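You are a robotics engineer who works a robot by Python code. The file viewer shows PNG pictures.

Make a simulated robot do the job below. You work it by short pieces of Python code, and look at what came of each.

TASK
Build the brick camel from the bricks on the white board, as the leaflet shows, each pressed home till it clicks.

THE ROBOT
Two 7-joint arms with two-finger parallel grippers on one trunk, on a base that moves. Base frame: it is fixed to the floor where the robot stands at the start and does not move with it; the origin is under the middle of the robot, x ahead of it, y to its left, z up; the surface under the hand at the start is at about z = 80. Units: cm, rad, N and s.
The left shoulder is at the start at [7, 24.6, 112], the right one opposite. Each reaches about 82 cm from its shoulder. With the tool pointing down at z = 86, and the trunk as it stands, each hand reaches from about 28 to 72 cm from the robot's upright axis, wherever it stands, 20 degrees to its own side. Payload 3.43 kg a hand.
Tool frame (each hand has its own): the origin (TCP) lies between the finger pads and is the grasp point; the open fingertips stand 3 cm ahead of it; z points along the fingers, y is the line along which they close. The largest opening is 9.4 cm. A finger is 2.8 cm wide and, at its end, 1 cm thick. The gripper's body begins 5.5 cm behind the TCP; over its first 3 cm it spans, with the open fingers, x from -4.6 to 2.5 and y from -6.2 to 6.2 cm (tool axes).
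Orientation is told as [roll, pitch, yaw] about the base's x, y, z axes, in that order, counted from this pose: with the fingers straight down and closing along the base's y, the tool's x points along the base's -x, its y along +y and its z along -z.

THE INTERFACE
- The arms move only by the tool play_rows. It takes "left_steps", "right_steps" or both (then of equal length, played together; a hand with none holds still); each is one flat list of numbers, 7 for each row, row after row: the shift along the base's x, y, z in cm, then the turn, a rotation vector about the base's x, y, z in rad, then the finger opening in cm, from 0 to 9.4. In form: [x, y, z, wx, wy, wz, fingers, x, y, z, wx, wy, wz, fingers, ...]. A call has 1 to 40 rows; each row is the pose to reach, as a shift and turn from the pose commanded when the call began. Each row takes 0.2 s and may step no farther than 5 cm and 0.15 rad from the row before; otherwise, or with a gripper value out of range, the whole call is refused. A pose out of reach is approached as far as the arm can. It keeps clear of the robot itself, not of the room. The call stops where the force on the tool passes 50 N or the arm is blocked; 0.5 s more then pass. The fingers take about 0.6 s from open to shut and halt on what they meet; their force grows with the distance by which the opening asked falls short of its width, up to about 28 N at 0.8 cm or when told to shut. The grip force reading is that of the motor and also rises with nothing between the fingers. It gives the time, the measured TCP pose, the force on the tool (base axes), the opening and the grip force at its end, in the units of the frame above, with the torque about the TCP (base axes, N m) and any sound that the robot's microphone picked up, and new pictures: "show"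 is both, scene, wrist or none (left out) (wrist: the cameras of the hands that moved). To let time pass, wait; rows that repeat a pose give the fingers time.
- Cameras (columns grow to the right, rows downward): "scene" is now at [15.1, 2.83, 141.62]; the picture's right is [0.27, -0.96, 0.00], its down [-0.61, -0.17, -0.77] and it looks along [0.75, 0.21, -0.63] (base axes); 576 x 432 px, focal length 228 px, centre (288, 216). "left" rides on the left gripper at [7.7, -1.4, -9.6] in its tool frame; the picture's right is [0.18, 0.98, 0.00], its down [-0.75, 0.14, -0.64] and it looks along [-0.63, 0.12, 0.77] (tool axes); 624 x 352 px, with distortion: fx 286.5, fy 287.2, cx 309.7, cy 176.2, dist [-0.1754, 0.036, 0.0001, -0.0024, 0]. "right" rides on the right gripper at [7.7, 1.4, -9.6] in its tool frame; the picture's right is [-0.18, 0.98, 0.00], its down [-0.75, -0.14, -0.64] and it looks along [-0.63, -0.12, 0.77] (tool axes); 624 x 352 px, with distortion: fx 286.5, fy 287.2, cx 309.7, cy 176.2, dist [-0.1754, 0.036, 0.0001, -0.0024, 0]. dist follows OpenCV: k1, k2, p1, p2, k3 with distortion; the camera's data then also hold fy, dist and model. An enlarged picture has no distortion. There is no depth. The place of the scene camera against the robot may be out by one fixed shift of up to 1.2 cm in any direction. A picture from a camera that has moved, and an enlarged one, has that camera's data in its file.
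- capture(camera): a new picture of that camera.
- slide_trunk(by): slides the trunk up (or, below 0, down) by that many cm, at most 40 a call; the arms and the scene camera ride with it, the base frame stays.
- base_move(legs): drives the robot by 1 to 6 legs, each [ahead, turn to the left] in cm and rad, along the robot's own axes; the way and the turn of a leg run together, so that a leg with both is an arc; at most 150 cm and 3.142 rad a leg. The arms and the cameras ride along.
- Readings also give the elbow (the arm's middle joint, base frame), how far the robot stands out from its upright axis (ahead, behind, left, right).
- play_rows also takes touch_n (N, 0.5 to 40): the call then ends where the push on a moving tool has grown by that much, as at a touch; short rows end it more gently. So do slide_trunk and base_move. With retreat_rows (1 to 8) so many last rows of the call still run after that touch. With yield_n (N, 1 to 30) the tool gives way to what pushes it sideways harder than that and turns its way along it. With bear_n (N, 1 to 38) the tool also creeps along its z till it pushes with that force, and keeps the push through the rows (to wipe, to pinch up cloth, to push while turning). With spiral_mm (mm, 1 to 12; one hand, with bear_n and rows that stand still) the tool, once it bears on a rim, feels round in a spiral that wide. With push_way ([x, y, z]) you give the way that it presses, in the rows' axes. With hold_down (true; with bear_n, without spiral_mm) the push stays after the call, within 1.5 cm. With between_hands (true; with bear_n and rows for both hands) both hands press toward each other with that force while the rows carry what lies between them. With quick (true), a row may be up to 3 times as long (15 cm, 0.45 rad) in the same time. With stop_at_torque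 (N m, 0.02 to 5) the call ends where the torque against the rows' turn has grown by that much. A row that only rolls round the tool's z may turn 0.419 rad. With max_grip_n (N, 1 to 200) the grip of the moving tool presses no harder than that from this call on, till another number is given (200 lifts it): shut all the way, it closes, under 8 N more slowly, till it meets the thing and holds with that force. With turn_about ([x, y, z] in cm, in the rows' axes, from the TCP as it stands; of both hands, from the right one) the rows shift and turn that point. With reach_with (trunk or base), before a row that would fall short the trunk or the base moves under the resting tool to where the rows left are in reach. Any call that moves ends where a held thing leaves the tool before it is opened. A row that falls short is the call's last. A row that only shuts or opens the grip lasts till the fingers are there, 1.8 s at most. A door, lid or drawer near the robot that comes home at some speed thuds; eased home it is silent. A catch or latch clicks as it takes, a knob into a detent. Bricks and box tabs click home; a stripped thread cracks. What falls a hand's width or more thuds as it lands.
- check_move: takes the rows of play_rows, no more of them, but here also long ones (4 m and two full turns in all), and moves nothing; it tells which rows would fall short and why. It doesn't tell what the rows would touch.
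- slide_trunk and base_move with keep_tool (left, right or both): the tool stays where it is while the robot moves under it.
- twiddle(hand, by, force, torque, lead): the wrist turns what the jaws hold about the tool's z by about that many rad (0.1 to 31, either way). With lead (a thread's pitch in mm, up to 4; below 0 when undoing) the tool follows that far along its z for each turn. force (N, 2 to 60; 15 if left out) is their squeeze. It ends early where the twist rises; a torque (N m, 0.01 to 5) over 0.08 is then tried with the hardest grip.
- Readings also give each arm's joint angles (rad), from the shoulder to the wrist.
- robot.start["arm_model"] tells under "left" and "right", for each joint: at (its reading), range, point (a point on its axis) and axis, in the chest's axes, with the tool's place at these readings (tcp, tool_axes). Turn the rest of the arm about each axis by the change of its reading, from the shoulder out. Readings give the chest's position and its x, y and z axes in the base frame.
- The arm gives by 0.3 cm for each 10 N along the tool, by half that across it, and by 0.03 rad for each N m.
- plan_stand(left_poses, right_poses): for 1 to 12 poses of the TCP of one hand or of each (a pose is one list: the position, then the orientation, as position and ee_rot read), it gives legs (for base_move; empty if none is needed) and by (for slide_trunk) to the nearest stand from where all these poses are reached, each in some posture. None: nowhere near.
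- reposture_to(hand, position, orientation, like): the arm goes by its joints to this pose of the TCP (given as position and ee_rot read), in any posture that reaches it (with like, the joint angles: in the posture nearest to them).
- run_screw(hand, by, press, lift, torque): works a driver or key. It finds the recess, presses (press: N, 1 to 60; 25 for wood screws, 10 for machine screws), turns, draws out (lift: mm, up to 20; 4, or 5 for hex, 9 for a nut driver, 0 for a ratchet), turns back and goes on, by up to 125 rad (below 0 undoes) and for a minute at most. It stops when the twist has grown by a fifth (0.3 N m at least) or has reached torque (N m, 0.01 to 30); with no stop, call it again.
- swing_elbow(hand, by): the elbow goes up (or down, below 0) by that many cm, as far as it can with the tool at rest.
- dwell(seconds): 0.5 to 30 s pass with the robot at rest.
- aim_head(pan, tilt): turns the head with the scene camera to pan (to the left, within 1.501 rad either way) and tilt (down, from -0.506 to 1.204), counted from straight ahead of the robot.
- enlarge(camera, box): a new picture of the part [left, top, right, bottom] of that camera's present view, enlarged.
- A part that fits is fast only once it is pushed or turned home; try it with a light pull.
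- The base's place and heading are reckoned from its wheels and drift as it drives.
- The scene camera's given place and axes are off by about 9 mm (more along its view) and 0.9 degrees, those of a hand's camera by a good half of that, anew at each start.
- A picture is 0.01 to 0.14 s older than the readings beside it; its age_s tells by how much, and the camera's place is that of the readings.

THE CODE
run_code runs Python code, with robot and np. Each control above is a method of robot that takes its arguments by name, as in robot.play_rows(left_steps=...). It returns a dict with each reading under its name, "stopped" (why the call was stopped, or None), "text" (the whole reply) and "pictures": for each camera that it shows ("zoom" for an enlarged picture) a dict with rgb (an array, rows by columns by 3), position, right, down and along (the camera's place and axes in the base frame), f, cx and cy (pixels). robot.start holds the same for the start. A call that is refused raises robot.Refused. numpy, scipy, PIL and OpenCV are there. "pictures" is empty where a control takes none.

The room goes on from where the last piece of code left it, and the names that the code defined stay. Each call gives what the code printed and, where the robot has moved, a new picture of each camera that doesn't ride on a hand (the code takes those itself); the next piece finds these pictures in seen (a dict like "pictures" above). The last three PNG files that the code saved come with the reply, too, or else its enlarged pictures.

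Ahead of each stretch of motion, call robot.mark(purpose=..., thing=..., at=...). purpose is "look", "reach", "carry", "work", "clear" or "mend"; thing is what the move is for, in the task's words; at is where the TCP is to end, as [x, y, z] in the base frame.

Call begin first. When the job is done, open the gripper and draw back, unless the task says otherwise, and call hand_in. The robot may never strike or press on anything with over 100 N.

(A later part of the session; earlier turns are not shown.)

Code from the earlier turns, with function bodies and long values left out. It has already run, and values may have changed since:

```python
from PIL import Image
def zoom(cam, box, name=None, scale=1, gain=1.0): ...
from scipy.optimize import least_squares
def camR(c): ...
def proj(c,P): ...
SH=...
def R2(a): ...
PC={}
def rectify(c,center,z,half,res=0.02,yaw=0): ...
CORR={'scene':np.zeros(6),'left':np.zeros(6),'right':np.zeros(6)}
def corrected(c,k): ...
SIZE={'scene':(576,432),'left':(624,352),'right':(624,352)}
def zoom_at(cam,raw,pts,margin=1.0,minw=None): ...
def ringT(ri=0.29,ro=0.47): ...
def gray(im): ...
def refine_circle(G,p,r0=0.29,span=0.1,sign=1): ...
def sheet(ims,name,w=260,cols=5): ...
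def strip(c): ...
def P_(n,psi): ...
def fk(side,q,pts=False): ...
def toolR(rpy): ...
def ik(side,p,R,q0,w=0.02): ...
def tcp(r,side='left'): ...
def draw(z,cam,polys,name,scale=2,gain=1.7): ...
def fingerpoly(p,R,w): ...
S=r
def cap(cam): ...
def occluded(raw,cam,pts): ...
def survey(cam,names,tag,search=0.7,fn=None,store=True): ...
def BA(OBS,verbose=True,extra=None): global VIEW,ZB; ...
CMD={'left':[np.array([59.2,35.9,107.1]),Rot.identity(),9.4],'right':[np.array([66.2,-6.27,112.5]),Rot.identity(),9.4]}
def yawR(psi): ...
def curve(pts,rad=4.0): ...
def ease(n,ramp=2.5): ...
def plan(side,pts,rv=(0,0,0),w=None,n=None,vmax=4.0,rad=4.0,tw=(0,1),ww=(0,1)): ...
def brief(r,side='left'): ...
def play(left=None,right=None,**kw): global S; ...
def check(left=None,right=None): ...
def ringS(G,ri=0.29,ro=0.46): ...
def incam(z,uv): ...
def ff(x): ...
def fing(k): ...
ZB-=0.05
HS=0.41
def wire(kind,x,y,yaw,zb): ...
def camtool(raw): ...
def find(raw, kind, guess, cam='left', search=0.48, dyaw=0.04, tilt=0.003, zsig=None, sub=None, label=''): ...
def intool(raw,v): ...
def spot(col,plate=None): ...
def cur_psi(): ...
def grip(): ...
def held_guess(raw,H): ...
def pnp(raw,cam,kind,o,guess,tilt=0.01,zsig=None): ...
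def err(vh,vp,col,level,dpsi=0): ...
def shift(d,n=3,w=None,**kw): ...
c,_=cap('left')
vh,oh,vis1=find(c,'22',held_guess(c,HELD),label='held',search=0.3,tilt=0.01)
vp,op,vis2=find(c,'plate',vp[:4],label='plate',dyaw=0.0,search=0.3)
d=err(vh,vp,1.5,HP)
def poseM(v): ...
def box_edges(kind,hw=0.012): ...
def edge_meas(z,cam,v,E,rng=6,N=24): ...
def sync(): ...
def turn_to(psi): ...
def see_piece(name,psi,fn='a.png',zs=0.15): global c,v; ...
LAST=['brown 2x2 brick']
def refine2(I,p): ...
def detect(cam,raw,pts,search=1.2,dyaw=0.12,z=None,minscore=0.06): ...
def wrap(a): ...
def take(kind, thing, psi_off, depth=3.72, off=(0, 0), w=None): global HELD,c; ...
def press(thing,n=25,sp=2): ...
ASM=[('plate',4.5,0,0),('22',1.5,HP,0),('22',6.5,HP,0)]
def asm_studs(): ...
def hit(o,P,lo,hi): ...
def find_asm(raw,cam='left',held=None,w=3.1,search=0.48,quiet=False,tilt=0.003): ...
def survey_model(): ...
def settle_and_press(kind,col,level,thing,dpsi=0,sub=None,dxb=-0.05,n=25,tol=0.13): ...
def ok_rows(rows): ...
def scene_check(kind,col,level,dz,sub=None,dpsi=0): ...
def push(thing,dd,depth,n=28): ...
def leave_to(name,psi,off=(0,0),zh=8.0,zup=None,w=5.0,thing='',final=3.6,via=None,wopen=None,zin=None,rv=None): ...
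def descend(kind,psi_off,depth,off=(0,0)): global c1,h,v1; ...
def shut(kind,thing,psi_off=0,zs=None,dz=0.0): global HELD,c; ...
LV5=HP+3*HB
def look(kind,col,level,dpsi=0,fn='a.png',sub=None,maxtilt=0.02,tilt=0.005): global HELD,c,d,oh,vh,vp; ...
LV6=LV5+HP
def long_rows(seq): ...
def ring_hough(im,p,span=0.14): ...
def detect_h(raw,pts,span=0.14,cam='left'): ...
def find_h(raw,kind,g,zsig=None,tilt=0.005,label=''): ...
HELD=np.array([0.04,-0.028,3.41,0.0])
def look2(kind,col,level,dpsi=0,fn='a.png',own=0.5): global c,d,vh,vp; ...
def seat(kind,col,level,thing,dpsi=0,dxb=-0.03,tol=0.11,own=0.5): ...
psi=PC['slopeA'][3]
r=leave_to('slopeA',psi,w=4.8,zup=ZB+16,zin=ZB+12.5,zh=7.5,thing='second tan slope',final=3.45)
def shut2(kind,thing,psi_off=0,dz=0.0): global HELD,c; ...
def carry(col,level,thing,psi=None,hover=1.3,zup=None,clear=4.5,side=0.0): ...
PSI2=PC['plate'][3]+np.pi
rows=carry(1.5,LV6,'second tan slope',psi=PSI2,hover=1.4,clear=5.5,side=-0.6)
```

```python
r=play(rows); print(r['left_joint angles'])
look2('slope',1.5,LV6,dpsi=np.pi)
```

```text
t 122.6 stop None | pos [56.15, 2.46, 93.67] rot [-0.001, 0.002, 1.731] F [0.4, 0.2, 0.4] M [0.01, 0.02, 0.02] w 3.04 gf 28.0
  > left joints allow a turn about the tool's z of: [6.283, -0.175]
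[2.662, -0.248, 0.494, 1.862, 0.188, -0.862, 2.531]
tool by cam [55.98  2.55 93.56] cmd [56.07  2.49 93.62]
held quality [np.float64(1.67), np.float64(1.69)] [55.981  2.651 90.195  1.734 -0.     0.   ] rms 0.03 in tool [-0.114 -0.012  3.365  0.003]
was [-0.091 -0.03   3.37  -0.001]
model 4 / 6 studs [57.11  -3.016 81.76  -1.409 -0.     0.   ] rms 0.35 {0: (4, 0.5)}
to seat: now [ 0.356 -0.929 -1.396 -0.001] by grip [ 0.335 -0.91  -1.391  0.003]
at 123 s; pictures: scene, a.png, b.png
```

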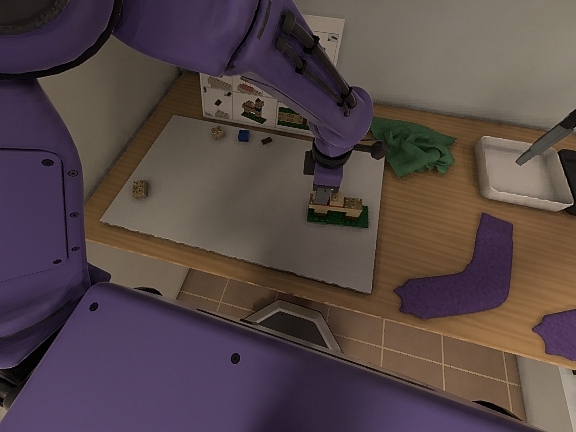

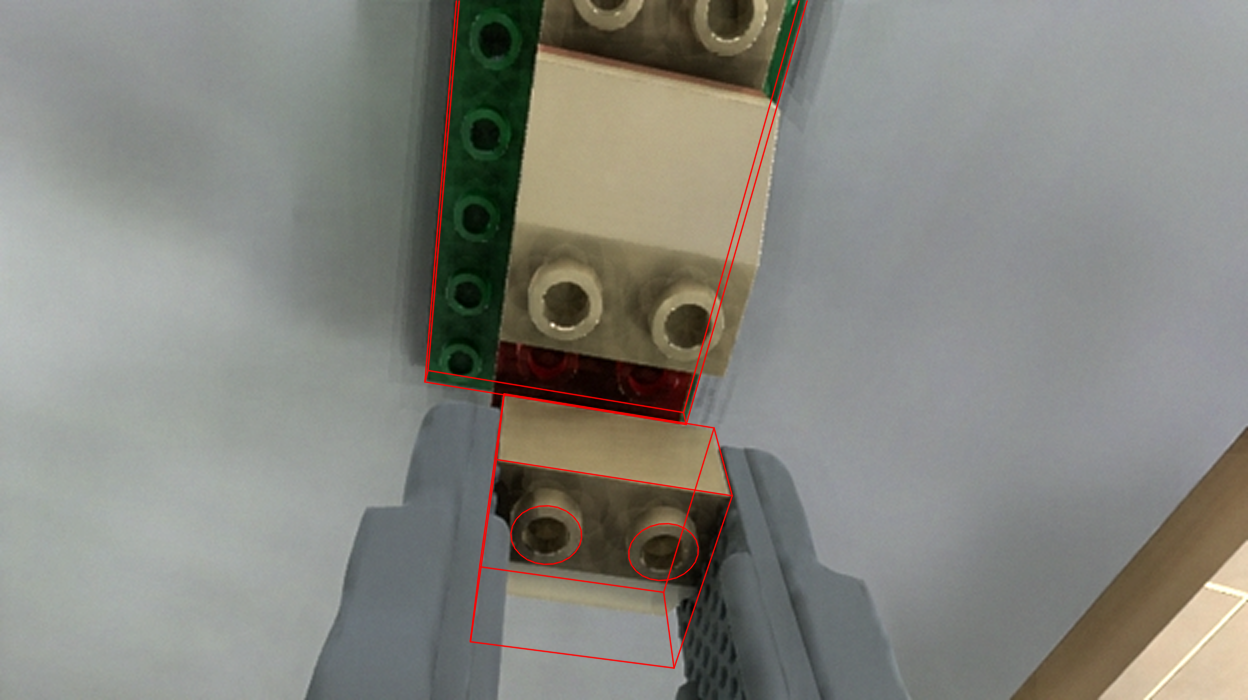

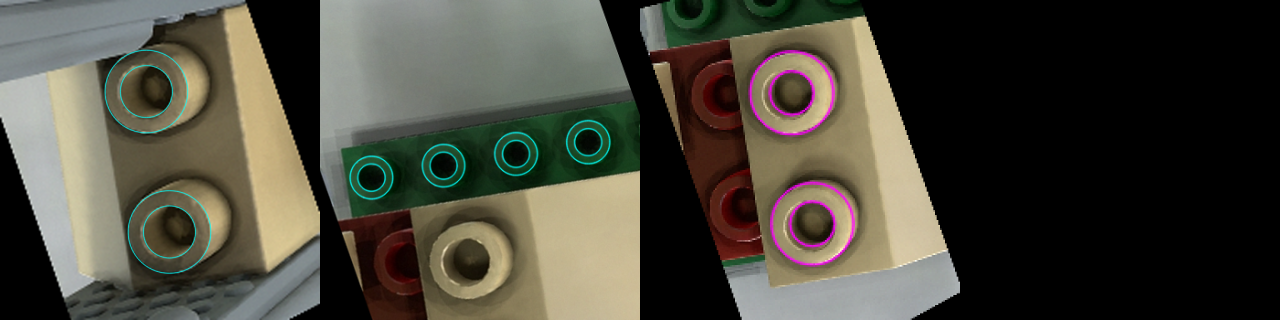

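```python
def visible(raw,v,held,w=3.1):
    cc=corrected(raw,CORR['left']); A=asm_studs(); J=np.array([j for j,s in A]); G=np.array([s for j,s in A]); W_,H_=SIZE['left']
    rim=np.array([[0,0,0],[.45,0,0],[-.45,0,0],[0,.45,0],[0,-.45,0]]); M=poseM(v); Pw=G@M.T+v[:3]
    uv=proj(cc,(Pw[:,None]+rim).reshape(-1,3)).reshape(-1,5,2); ok=((uv[...,0]>2)&(uv[...,0]<W_-2)&(uv[...,1]>2)&(uv[...,1]<H_-2)).all(1)&(((Pw-cc['position'])@cc['along'])>3)
    ol=(cc['position']-v[:3])@M
    for k,col,lv,a_ in ASM:
        _,h_,n,m=SH[k]; cx=(col-4.5)*1.6
        if k=='slope':
            sg=np.cos(a_); bx=[(sorted([cx-sg*1.58,cx]),h_),(sorted([cx,cx+sg*0.8]),1.3),(sorted([cx,cx+sg*1.58]),0.6)]
        else: bx=[([cx-n*.8+.02,cx+n*.8-.02],h_)]
        for (x0,x1),hh in bx: ok&=~hit(ol,G[:,None]+rim,np.array([x0,-m*.8+.02,lv]),np.array([x1,m*.8-.02,lv+hh])).any(1)
    p,R=camtool(raw); ot=(cc['position']-p)@R; Pt=(Pw[:,None]+rim-p)@R
    boxes=[([-1.45,w/2,-6],[1.45,w/2+1.1,3]),([-1.45,-w/2-1.1,-6],[1.45,-w/2,3]),([-1.7,w/2,-6],[1.7,w/2+1.9,1.2]),([-1.7,-w/2-1.9,-6],[1.7,-w/2,1.2]),([-4.6,-6.2,-12],[2.5,6.2,-5.3]),([-2,-5,-6],[2,-w/2+0.15,-3])]
    if held: _,h_,n,m=SH[held]; boxes.append(([HELD[0]-n*.8,-1.6,HELD[2]-h_-0.3],[HELD[0]+n*.8,1.6,HELD[2]]))
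    for lo,hi in boxes: ok&=~hit(ot,Pt,np.array(lo),np.array(hi)).any(1)
    return J,G,ok
def find_asm2(raw,held=None,w=3.1,tilt=0.003):
    v,_=find_asm(raw,held=held,w=w,quiet=True); cc=corrected(raw,CORR['left']); J,G,ok=visible(raw,v,held,w); Pw=G@poseM(v).T+v[:3]
    idx=[];obs=[];V=[];Q=[]
    for j in sorted(set(J[ok])):
        ii=np.where(ok&(J==j))[0]; ii=ii[np.argsort(G[ii,0])]
        for g in np.array_split(ii,int(np.ceil(len(ii)/4))):
            o,vis=detect_h(raw,Pw[g],span=0.14); V.append(vis)
            for q in o:
                if q[3]>1.35: idx.append(g[q[0]]); obs.append(q[1]); Q.append(q[3])
    idx=np.array(idx); obs=np.array(obs); keep=np.ones(len(idx),bool)
    def res(u):
        q=(G[idx]@poseM(u).T+u[:3]-cc['position'])@camR(cc).T; return (q[:,:2]/q[:,2:]-obs)/0.0002
    for _ in range(3):
        s=least_squares(lambda u:np.r_[res(u)[keep].ravel(),u[4:]/tilt,(u[2]-ZB)/0.15],v,loss='soft_l1',f_scale=1.5); v=s.x
        e=np.linalg.norm(res(v),axis=1); keep=e<max(4,3*np.median(e))
    print('model',keep.sum(),'/',ok.sum(),'studs',v.round(3),'rms',np.sqrt((res(v)[keep]**2).mean()).round(2),{int(j):(int((J[idx]==j).sum()),round(float(np.median(e[J[idx]==j])),1)) for j in set(J[idx])})
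    return v,V
def look2(kind,col,level,dpsi=0,fn='a.png',own=0.5):
    global c,vh,vp,d
    c,_=cap('left'); print('tool by cam',camtool(c)[0].round(2),'cmd',CMD['left'][0].round(2))
    g=held_guess(c,HELD); vh,oh,vis1=find_h(c,kind,g,zsig=0.04,tilt=0.003,label='held'); print('was',HELD.round(3))
    vp,V=find_asm2(c,held=kind)
    t=poseM(vp)@[(col-4.5)*1.6,0,level]+vp[:3]
    d1=np.r_[t-vh[:3],wrap(vp[3]+dpsi-vh[3])]; d0=np.r_[t-g[:3],wrap(vp[3]+dpsi-g[3])]
    d=own*d1+(1-own)*d0; print('to seat: now',d1.round(3),'by grip',d0.round(3))
    z=zoom('left',[150,10,490,202])
    draw(z,'left',wire(kind,vh[0],vh[1],vh[3],vh[2])+wire('plate',vp[0],vp[1],vp[3],vp[2])[:6],fn); sheet([vis1]+V[-3:],'b.png',320,4)
look2('slope',1.5,LV6,dpsi=np.pi)
```

```text
tool by cam [55.98  2.55 93.56] cmd [56.07  2.49 93.62]
held quality [np.float64(1.66), np.float64(1.68)] [55.981  2.651 90.195  1.734 -0.     0.   ] rms 0.03 in tool [-0.114 -0.012  3.365  0.003]
was [-0.091 -0.03   3.37  -0.001]
model 6 / 6 studs [57.119 -3.018 81.749 -1.407  0.    -0.002] rms 0.73 {0: (4, 1.2), 7: (2, 0.5)}
to seat: now [ 0.343 -0.935 -1.407  0.001] by grip [ 0.321 -0.916 -1.402  0.005]
at 123 s; pictures: a.png, b.png
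```

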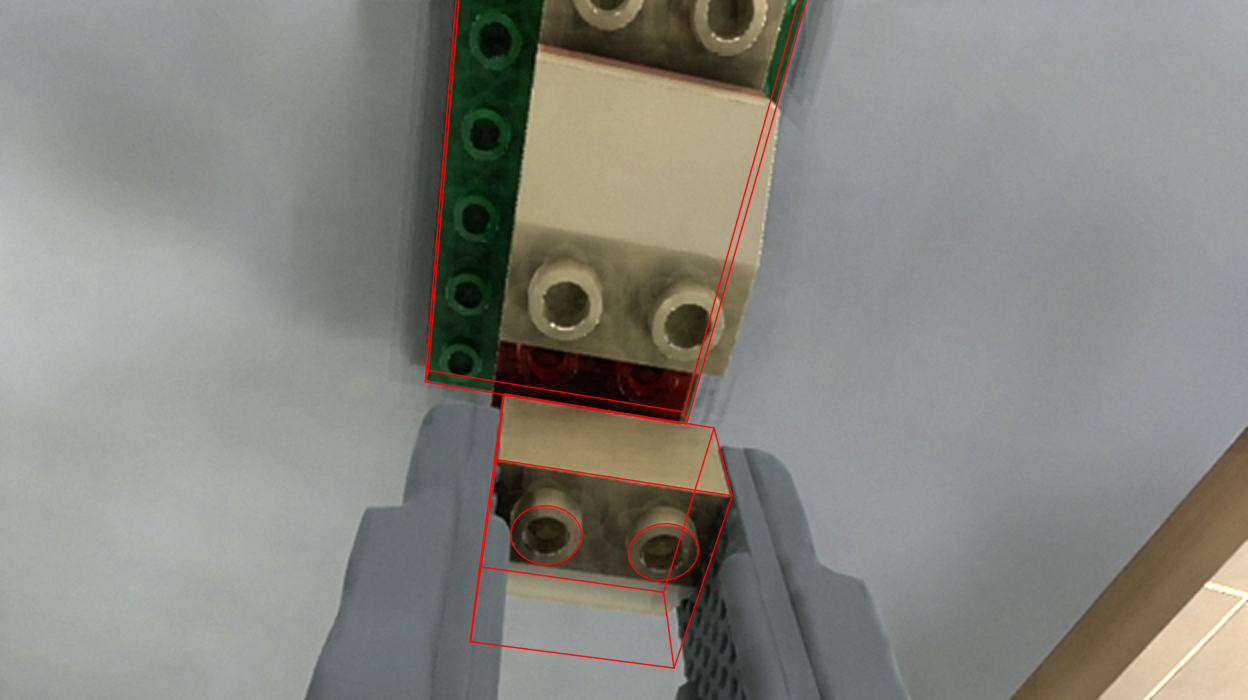

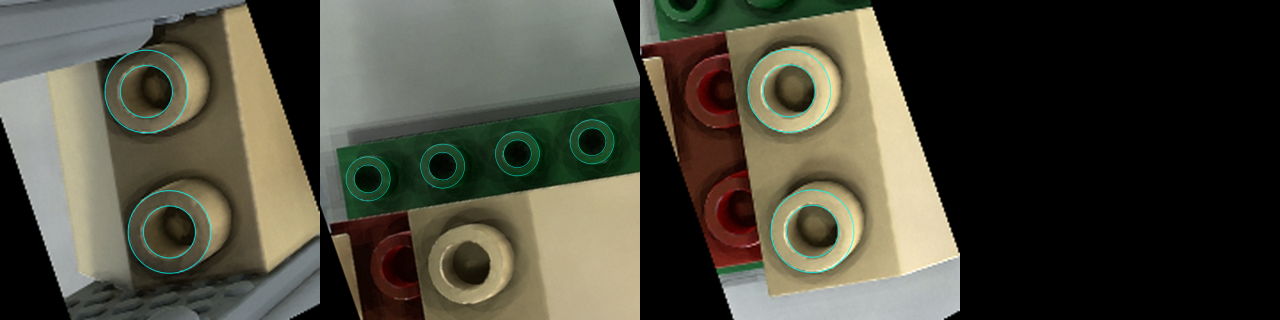

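```python
d=np.array([0.32,-0.88,-1.405,0.0])
r=seat('slope',1.5,LV6,'second tan slope',dpsi=np.pi,dxb=-0.02,tol=0.12,own=0.3)
```

```text
t 123.3 stop None | pos [56.39, 1.8, 92.76] rot [-0.001, 0.001, 1.729] F [0.1, 1.1, 0.1] M [-0.03, 0.0, -0.02] w 3.04 gf 28.1
  > left joints allow a turn about the tool's z of: [6.283, 0.0]
tool by cam [56.42  1.83 92.89] cmd [56.37  1.61 92.8 ]
held quality [np.float64(1.66), np.float64(1.68)] [56.409  1.939 89.509  1.729  0.    -0.   ] rms 0.06 in tool [-0.118 -0.015  3.38  -0.001]
was [-0.091 -0.03   3.37  -0.001]
model 8 / 8 studs [57.172 -2.916 81.919 -1.409  0.001 -0.001] rms 1.03 {0: (4, 0.6), 5: (2, 2.0), 7: (2, 1.3)}
to seat: now [-0.019 -0.125 -0.546  0.003] by grip [-0.039 -0.101 -0.555  0.003]
t 124.7 stop None | pos [56.53, 1.6, 92.15] rot [-0.008, 0.006, 1.73] F [0.9, 3.5, 22.2] M [0.1, 0.1, 0.0] w 3.04 gf 27.6
  > left joints allow a turn about the tool's z of: [6.283, 0.0]
tool by cam [56.29  1.65 92.22] cmd [56.34  1.52 91.29]
held quality [np.float64(1.67), np.float64(1.65)] [56.292  1.755 88.843  1.738  0.    -0.   ] rms 0.01 in tool [-0.122 -0.     3.371  0.006]
was [-0.091 -0.03   3.37  -0.001]
model 8 / 8 studs [57.101 -3.003 81.795 -1.411  0.003 -0.   ] rms 1.22 {0: (4, 0.4), 5: (2, 2.4), 7: (2, 1.4)}
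to seat: now [ 0.044 -0.039  0.005 -0.008] by grip [ 0.009 -0.013  0.003 -0.001]
at 125 s; pictures: scene, a.png, b.png
```

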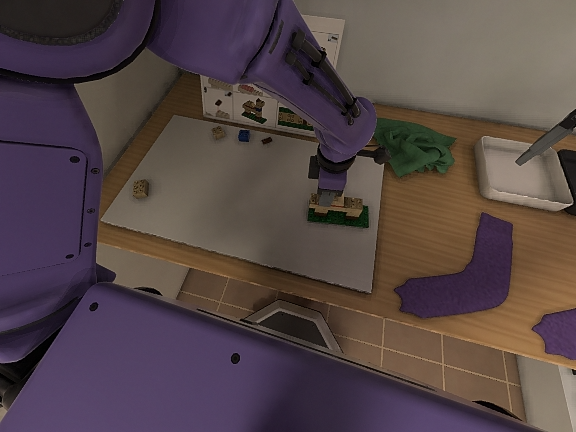

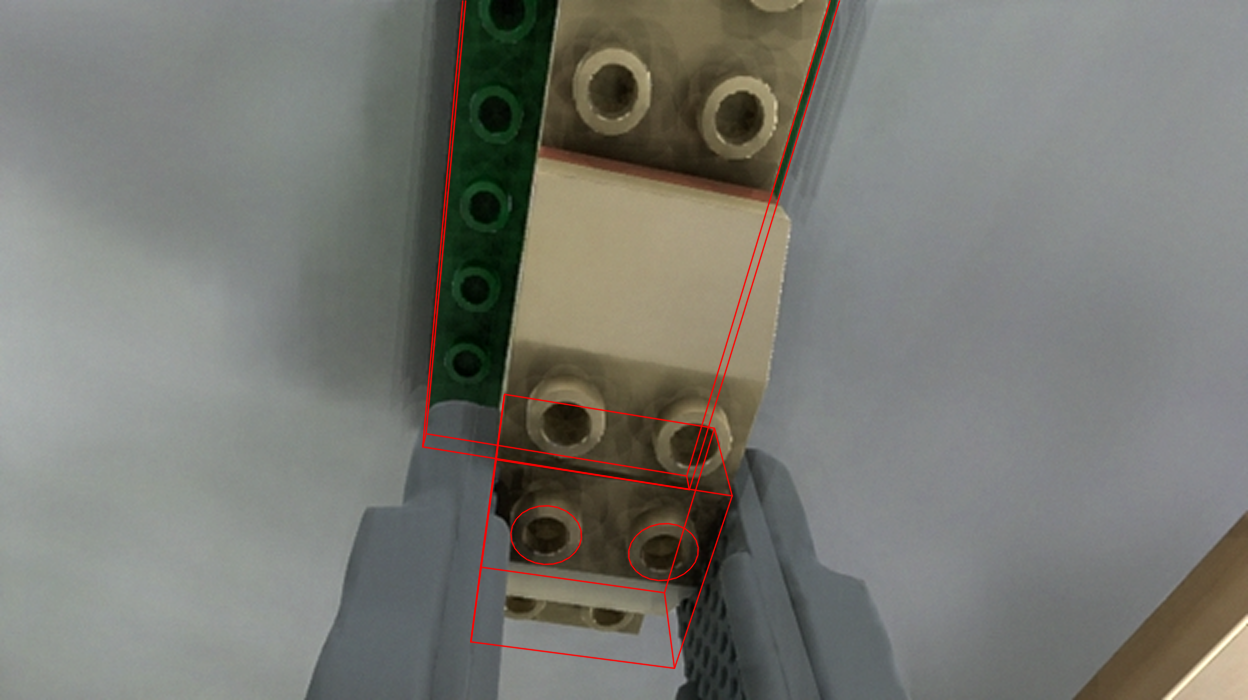

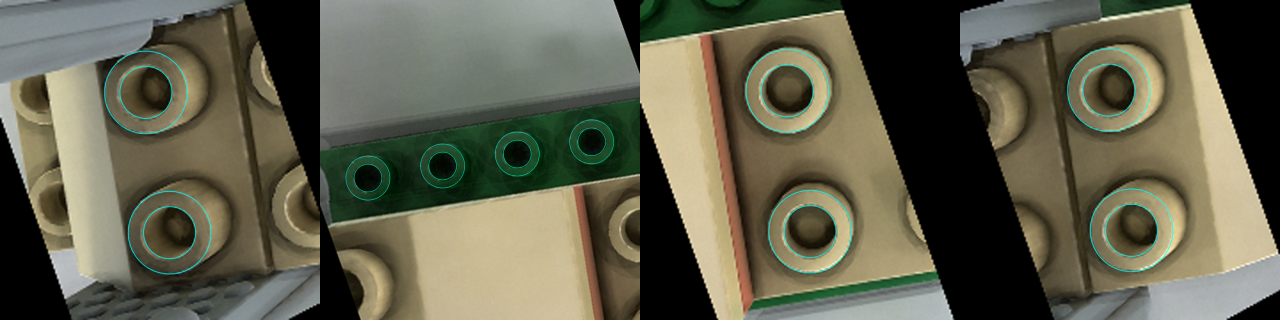

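```python
robot.mark(purpose="work",thing="second tan slope",at=[float(q) for q in S['left_position']])
r=play(np.array([[0,0,-0.2,0,0,0,0],[0,0,-0.4,0,0,0,0]]))
look2('slope',1.5,LV6,dpsi=np.pi)
zoom('scene',[295,175,375,235],'c.png',2,1.8);
```

```text
t 125.4 stop None | pos [56.53, 1.6, 92.11] rot [-0.008, 0.006, 1.73] F [0.5, 5.4, 32.3] M [0.05, 0.1, -0.05] w 3.04 gf 27.1
  > left joints allow a turn about the tool's z of: [6.283, 0.0]
  > heard: click
tool by cam [56.3   1.64 92.17] cmd [56.34  1.52 90.89]
held quality [np.float64(1.67), np.float64(1.67)] [56.311  1.752 88.804  1.731  0.    -0.   ] rms 0.0 in tool [-0.121 -0.009  3.37  -0.001]
was [-0.091 -0.03   3.37  -0.001]
model 7 / 8 studs [57.113 -3.014 81.799 -1.41   0.001 -0.002] rms 0.73 {0: (4, 0.7), 5: (2, 2.9), 7: (2, 1.2)}
to seat: now [ 0.023 -0.038  0.041  0.   ] by grip [-0.003 -0.012  0.041  0.   ]
at 125 s; pictures: scene, a.png, b.png, c.png
```

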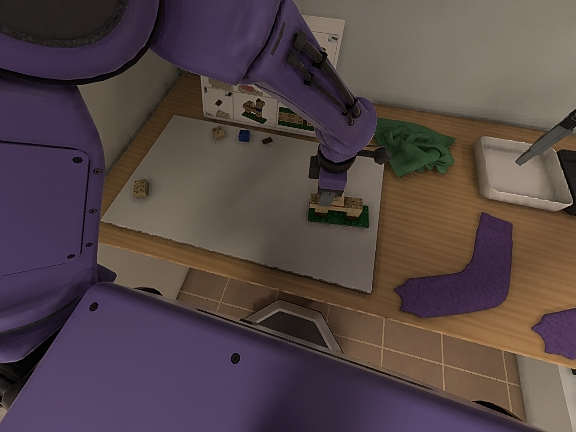

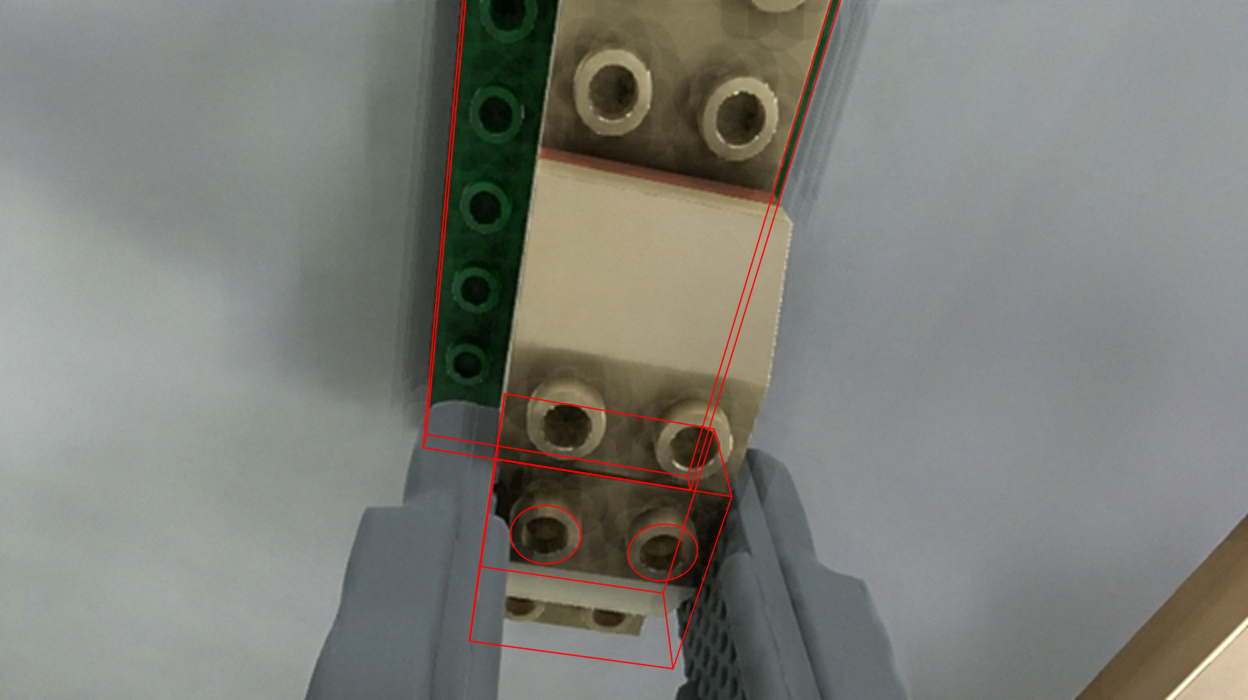

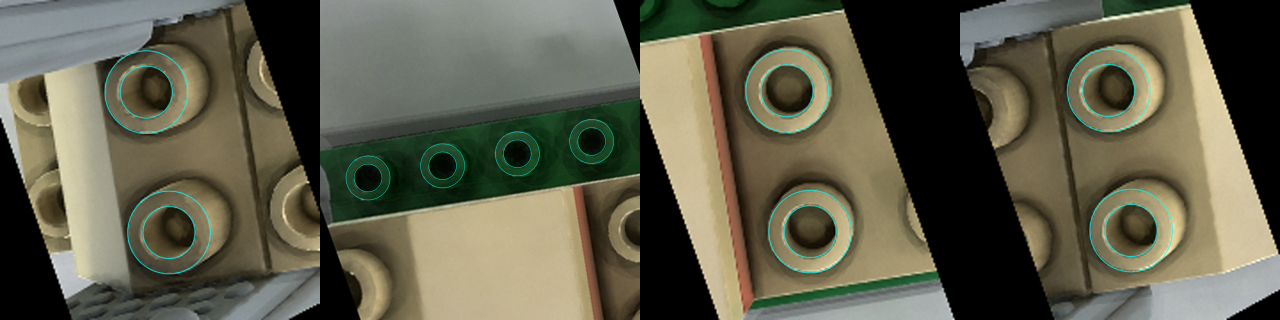

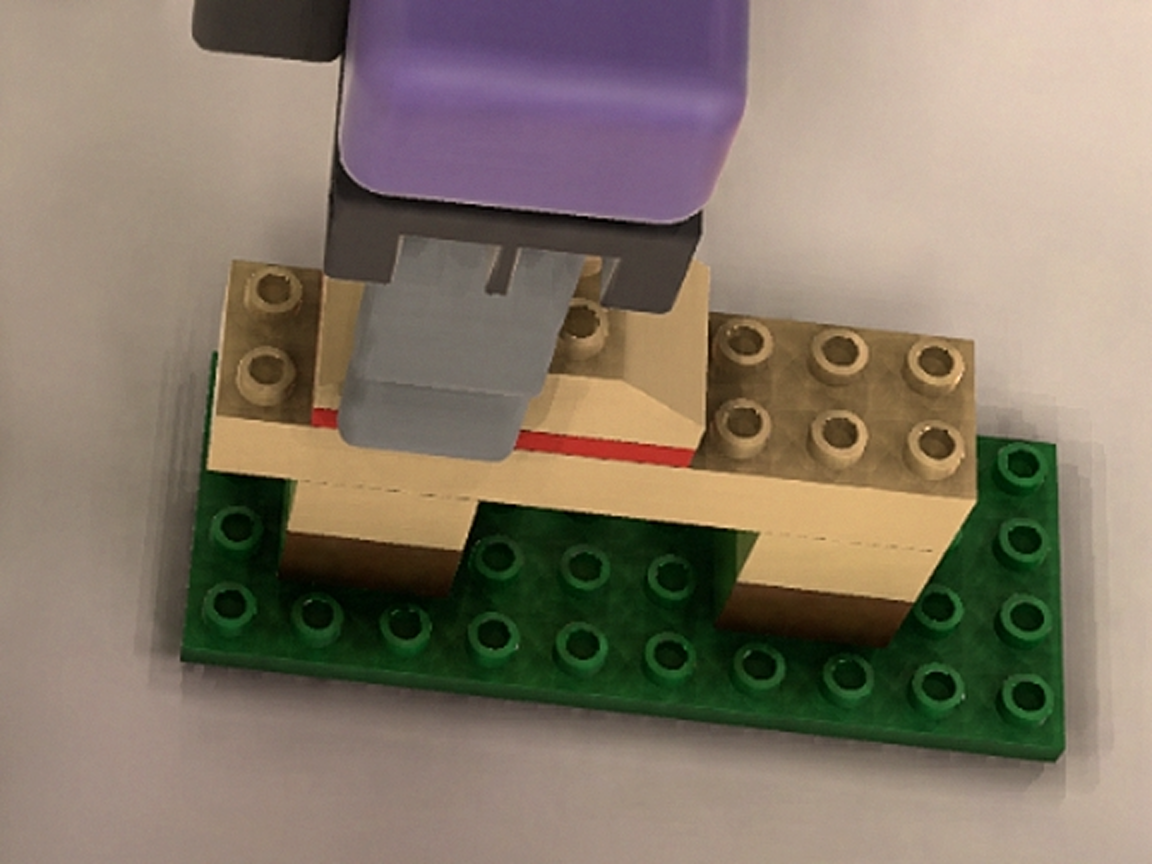

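```python
ASM.append(('slope',1.5,LV6,np.pi))
psi=PC['blue'][3]
r=leave_to('blue',psi,w=4.8,zup=ZB+16,zin=ZB+12.5,zh=7.5,thing='blue 2x2 brick',final=3.55); print(r['left_joint angles'],r['left_elbow'])
o=see_piece('blue',psi,zs=0.1)
survey_model()
```

```text
t 126.5 stop None | pos [56.31, 1.4, 91.96] rot [-0.001, -0.002, 1.729] F [-0.2, 0.9, -0.1] M [0.0, -0.02, 0.04] w 4.83 gf 0.0
  > left joints allow a turn about the tool's z of: [6.283, 0.0]
t 130.3 stop None | pos [75.58, 31.29, 89.32] rot [0.001, 0.0, 0.197] F [-1.1, 0.2, 0.3] M [-0.03, -0.01, 0.0] w 4.83 gf 0.0
  > left joints allow a turn about the tool's z of: [4.189, -2.793]
[2.03, 0.466, 0.517, 1.126, -0.393, -1.307, 0.794] [44.94, 36.32, 121.45]
tool by cam [75.57 31.3  89.13] cmd [75.57 31.3  89.31]
blue 4 studs [75.594 31.394 81.656  0.197  0.    -0.   ] rms 0.15
moved [0.029 0.094 0.001] in tool [-0.029  0.075  7.474 -0.002]
model 28 / 29 studs [56.926 -2.929 81.759 -1.411  0.002 -0.019] rms 0.52 {0: (18, 0.6), 8: (2, 0.6), 5: (7, 0.3), 7: (2, 1.0)}
at 130 s; pictures: scene, a.png, c.png
```

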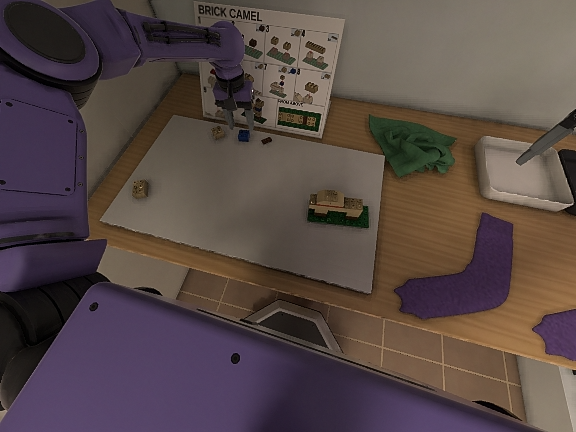

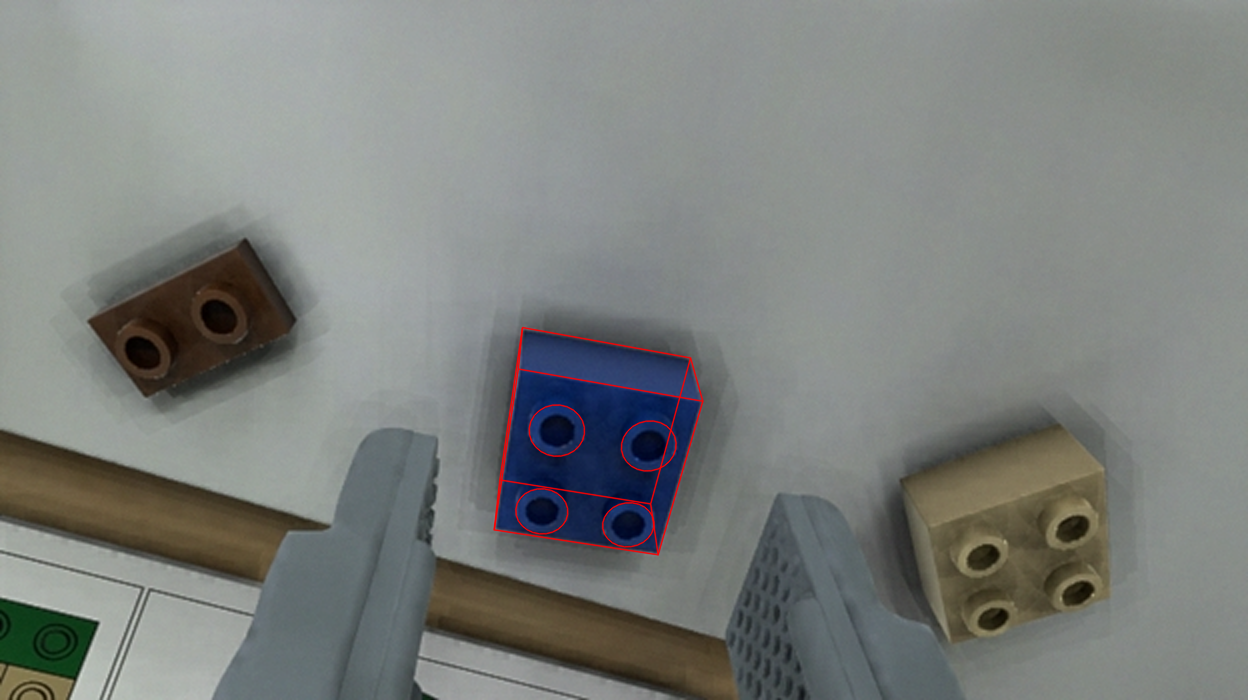

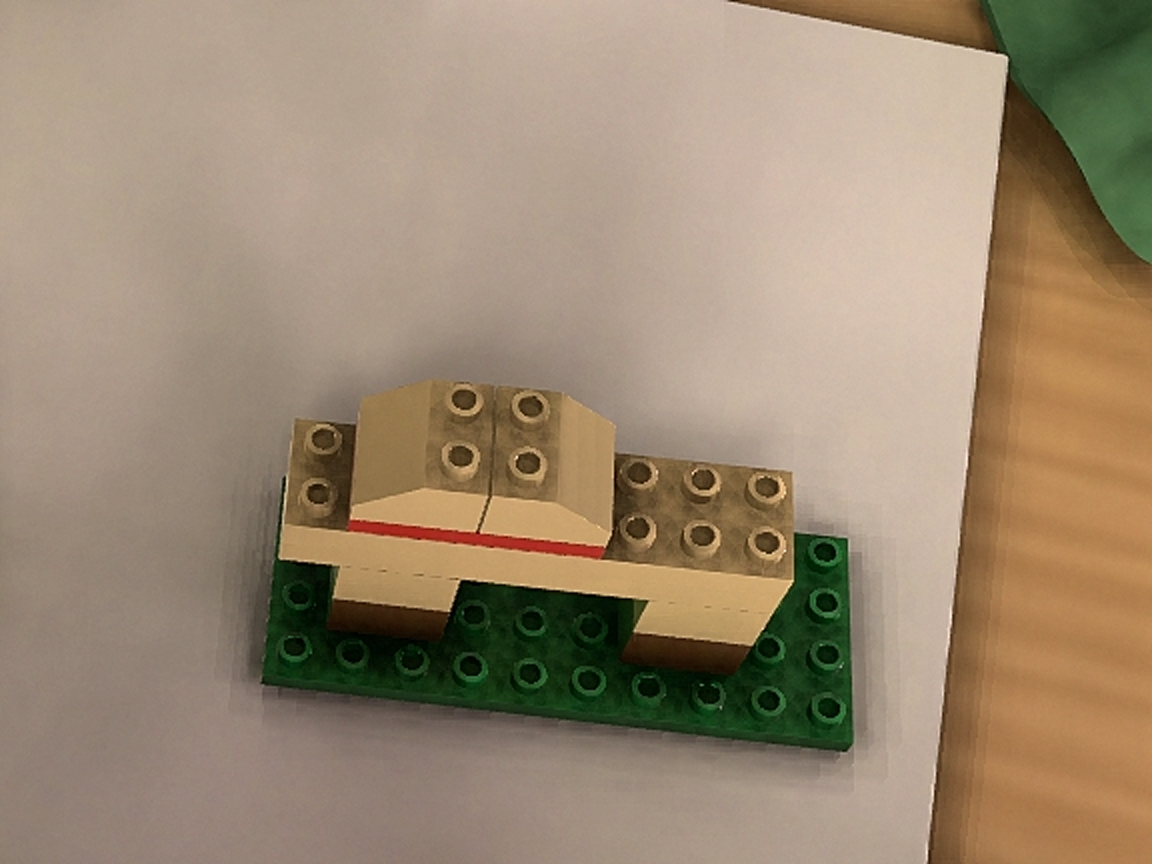

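```python
cs3,_=cap('scene')
for _ in range(2): vs,V=find_asm(cs3,'scene',tilt=0.05)
vpl,o_,vis=find(cs3,'plate',vs[:4],cam='scene',label='plate only',tilt=0.05,zsig=0.05,dyaw=0,search=0.3,sub=[0,4,8,12,16,20,24,28,32,36,37,38,39,33,13,17,21,1])
A=asm_studs(); M=poseM(np.r_[vpl[:4],0,0])
for j in (0,5,7,8):
    P=np.array([s for jj,s in A if jj==j])@M.T+vpl[:3]; o_,vis=detect('scene',cs3,P,search=0.3,dyaw=0)
    print(j,[(np.round((q[2]-P[q[0]])[:2],2)).tolist() for q in o_])
zoom('scene',[300,182,372,236],'a.png',2,1.8);
cr2,_=cap('right'); Image.fromarray(cr2['rgb']).save('b.png')
```

```text
model 28 / 29 studs [56.923 -2.928 81.767 -1.411  0.002 -0.019] rms 0.53 {0: (18, 0.7), 8: (2, 0.5), 5: (7, 0.3), 7: (2, 1.0)}
model 28 / 29 studs [56.924 -2.928 81.765 -1.411  0.002 -0.019] rms 0.54 {0: (18, 0.7), 8: (2, 0.5), 5: (7, 0.3), 7: (2, 1.1)}
plate only 18 studs [56.893 -2.926 81.767 -1.41   0.002 -0.003] rms 0.24
0 [[-0.01, -0.0], [0.01, -0.0], [-0.01, -0.0], [-0.01, -0.01], [-0.0, -0.0], [-0.0, -0.01], [-0.01, -0.0], [-0.01, 0.0], [-0.01, 0.0], [-0.01, 0.0], [-0.01, 0.0], [-0.01, -0.0], [-0.01, 0.0], [-0.01, -0.01], [-0.01, 0.0], [-0.01, 0.0], [-0.01, -0.0], [-0.01, 0.0]]
5 [[-0.12, -0.01], [-0.08, -0.02], [-0.11, -0.02], [-0.09, -0.02], [-0.11, -0.02], [-0.1, -0.02], [-0.11, -0.01], [-0.09, -0.02]]
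7 [[-0.16, -0.03], [-0.14, -0.03]]
8 [[-0.14, -0.02], [-0.16, -0.01]]
at 130 s; pictures: a.png, b.png
```

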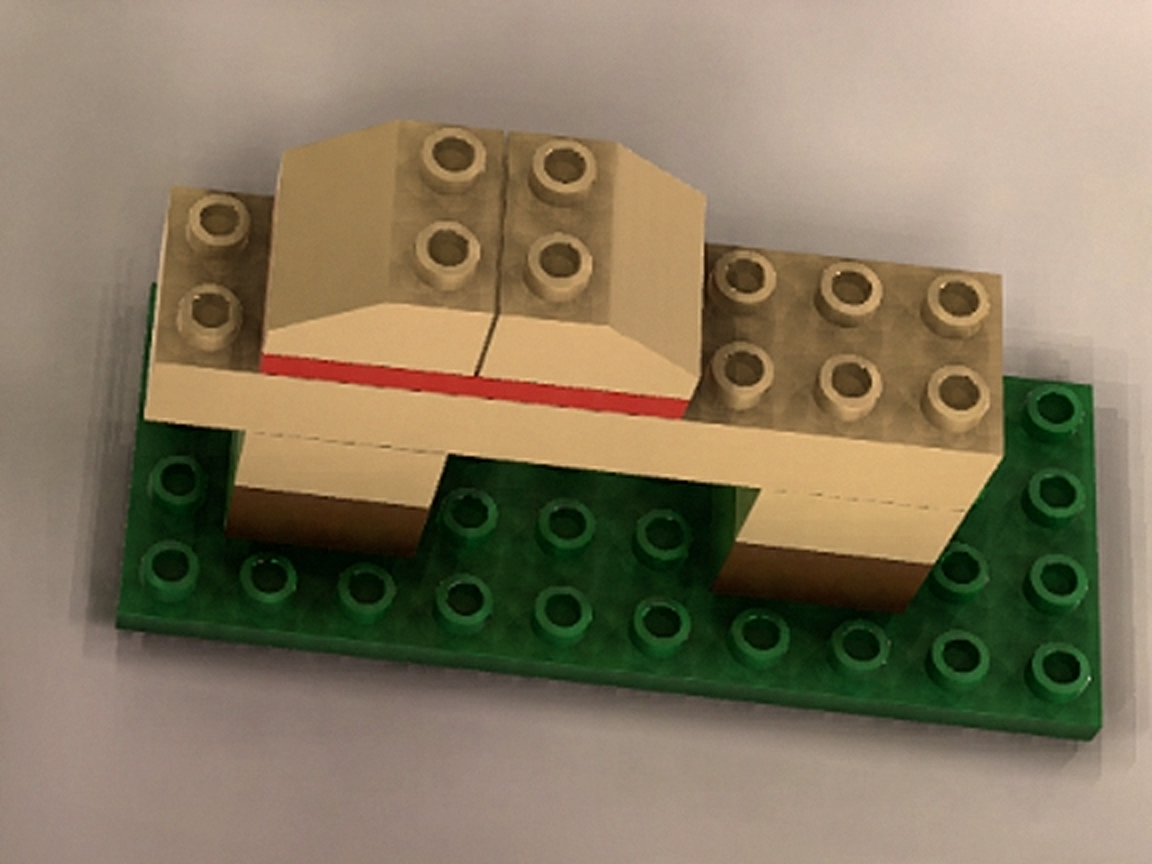

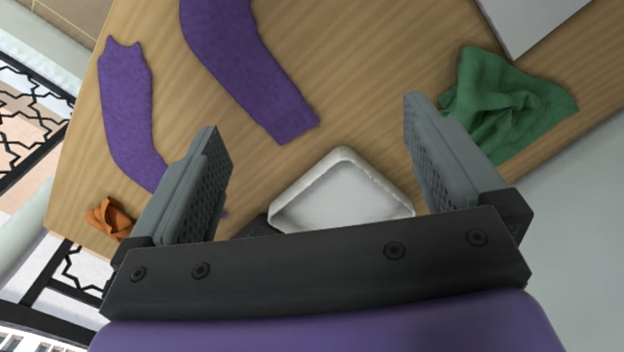

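```python
PC['plate'][1:4]=[56.95,-2.81,-1.410]
descend('22',0,3.55)
assert abs(h[0])<0.35 and abs(h[1])<0.4 and abs(h[2]-3.55)<0.25
shut2('22','blue 2x2 brick')
print('before',h.round(3),'after',HELD.round(3))
rows=carry(6.5,LV5,'blue 2x2 brick',hover=1.3,clear=6.5); ok_rows(rows); print(rows.round(2))
```

```text
t 131.6 stop None | pos [75.45, 31.35, 85.34] rot [0.001, 0.0, 0.197] F [0.6, 0.5, -0.9] M [0.0, -0.01, -0.02] w 4.83 gf 0.1
  > left joints allow a turn about the tool's z of: [4.014, -2.793]
before grip 4 studs [75.554 31.273 81.754  0.195  0.001 -0.003] rms 0.33
in tool [-0.006 -0.104  3.527 -0.002]
t 132.7 stop None | pos [75.46, 31.35, 85.38] rot [0.001, 0.0, 0.197] F [-0.1, 0.4, -0.3] M [0.01, -0.02, 0.02] w 3.04 gf 28.0
  > left joints allow a turn about the tool's z of: [4.014, -2.793]
  > heard: pop, pop
gripped quality [np.float64(1.79), np.float64(1.89), np.float64(1.95), np.float64(1.93)] [75.563 31.344 81.884  0.194 -0.001 -0.002] rms 0.52 in tool [-0.013 -0.029  3.447 -0.003]
gripped quality [np.float64(1.82), np.float64(1.93), np.float64(1.91), np.float64(2.01)] [75.565 31.343 81.883  0.192 -0.001 -0.003] rms 0.4 in tool [-0.015 -0.031  3.448 -0.005]
before [-0.006 -0.104  3.527 -0.002] after [-0.015 -0.031  3.448 -0.005]
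[[  0.     0.     0.77  -0.    -0.    -0.     0.  ]
 [  0.     0.     3.09  -0.    -0.    -0.     0.  ]
 [  0.     0.     6.96  -0.    -0.    -0.12   0.  ]
 [ -0.16  -0.32  10.78  -0.    -0.    -0.25   0.  ]
 [ -1.5   -3.09  12.74  -0.    -0.    -0.37   0.  ]
 [ -3.18  -6.57  12.77  -0.    -0.    -0.5    0.  ]
 [ -4.87 -10.06  12.77  -0.    -0.    -0.63   0.  ]
 [ -6.55 -13.54  12.77  -0.    -0.    -0.76   0.  ]
 [ -8.24 -17.02  12.77  -0.    -0.    -0.89   0.  ]
 [ -9.92 -20.5   12.77  -0.    -0.    -1.02   0.  ]
 [-11.61 -23.98  12.77  -0.    -0.    -1.15   0.  ]
 [-13.29 -27.46  12.77  -0.    -0.    -1.28   0.  ]
 [-14.98 -30.94  12.77  -0.    -0.    -1.41   0.  ]
 [-16.66 -34.42  12.73  -0.    -0.    -1.54   0.  ]
 [-17.96 -37.11  10.63  -0.    -0.    -1.6    0.  ]
 [-18.09 -37.37   8.35  -0.    -0.    -1.6    0.  ]
 [-18.09 -37.37   7.57  -0.    -0.    -1.6    0.  ]]
at 133 s; pictures: scene, a.png, c.png
```

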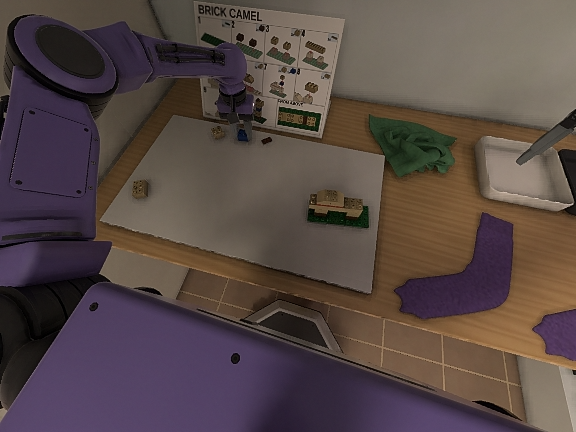

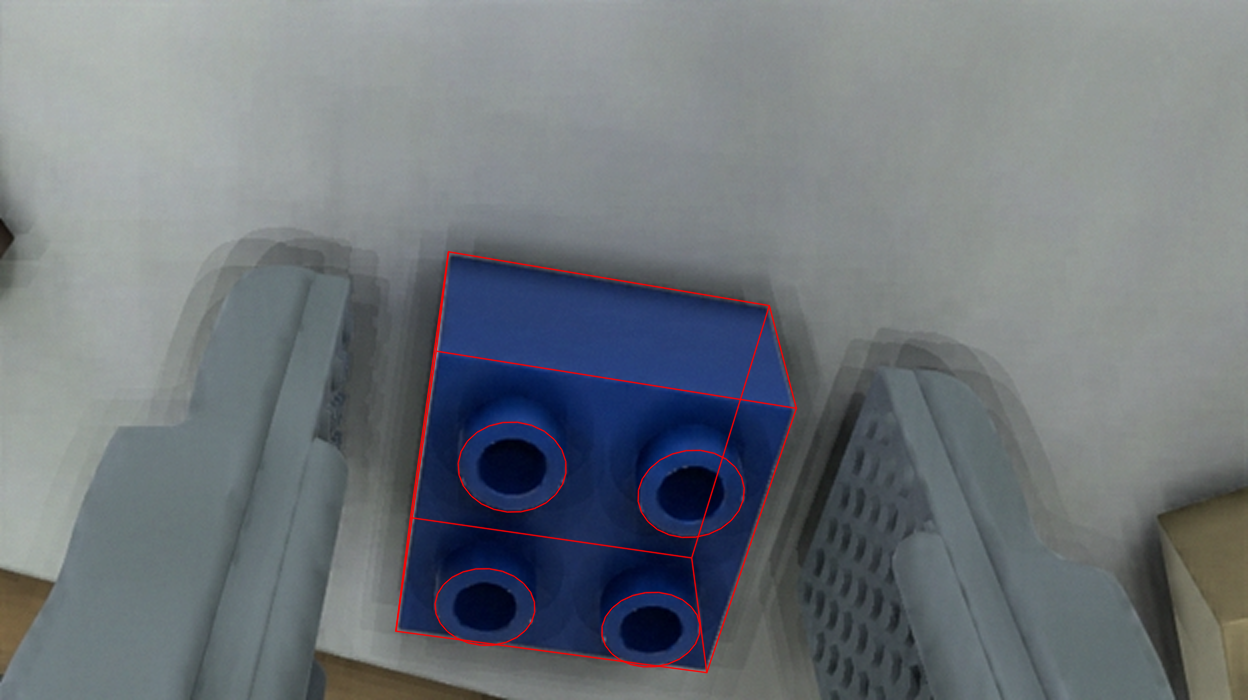

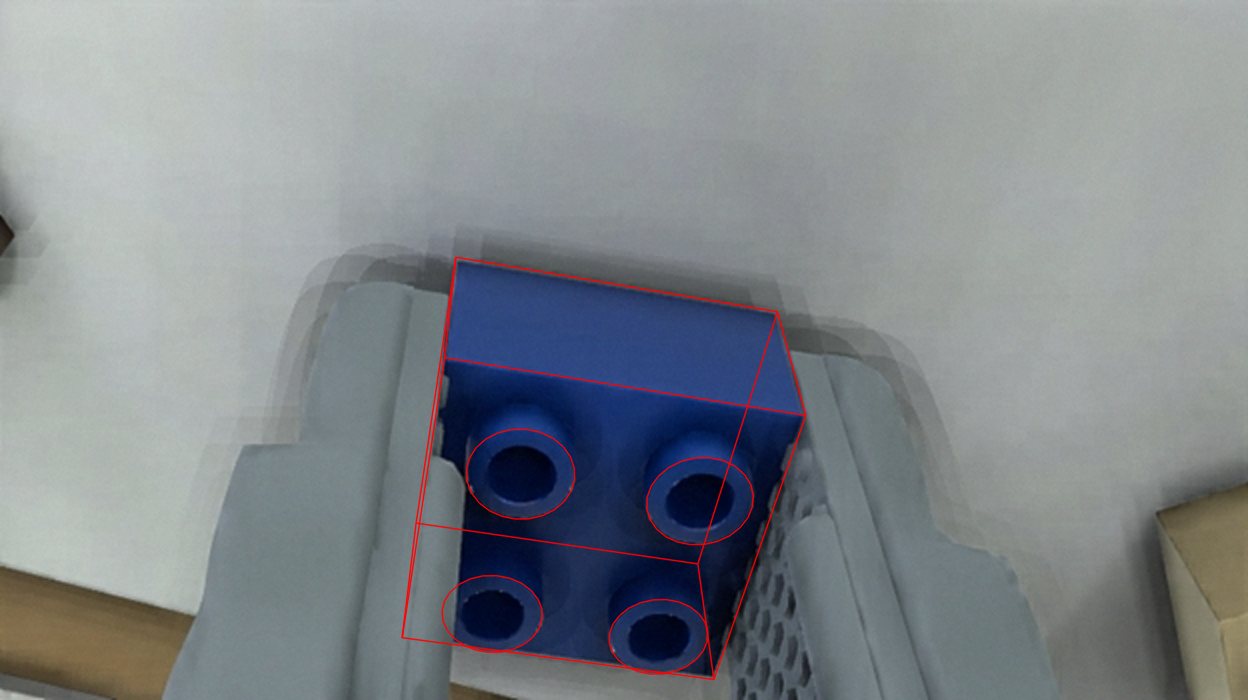

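```python
def lean_report(fn='a.png',groups=None):
    global vpl
    cs3,_=cap('scene')
    vpl,o_,vis=find(cs3,'plate',[PC['plate'][1]-0.06,PC['plate'][2]-0.12,81.77,PC['plate'][3]],cam='scene',label='plate only',tilt=0.05,zsig=0.05,dyaw=0.02,search=0.48,sub=[0,4,8,12,16,20,24,28,32,36,37,38,39,33,13,17,21,1])
    A=asm_studs(); M=poseM(np.r_[vpl[:4],0,0])
    for j in groups or sorted({jj for jj,s in A}-{0}):
        P=np.array([s for jj,s in A if jj==j])@M.T+vpl[:3]; o_,vis=detect('scene',cs3,P,search=0.6,dyaw=0.02)
        print(j,ASM[j][:2],[(q[0],np.round((q[2]-P[q[0]])[:2],2).tolist()) for q in o_])
    zoom('scene',[298,176,378,236],fn,2,1.8)
lean_report()
```

```text
plate only 17 studs [56.89  -2.918 81.778 -1.41   0.002 -0.003] rms 0.26
5 ('82', 3.5) [(0, [-0.12, -0.01]), (1, [-0.09, -0.01]), (2, [-0.1, -0.02]), (3, [-0.09, -0.02]), (4, [-0.12, -0.02]), (5, [-0.09, -0.03]), (6, [-0.11, -0.02]), (7, [-0.09, -0.02])]
7 ('slope', 3.5) [(0, [-0.16, -0.03]), (1, [-0.13, -0.03])]
8 ('slope', 1.5) [(0, [-0.14, -0.02]), (1, [-0.16, -0.02])]
at 133 s; pictures: a.png
```

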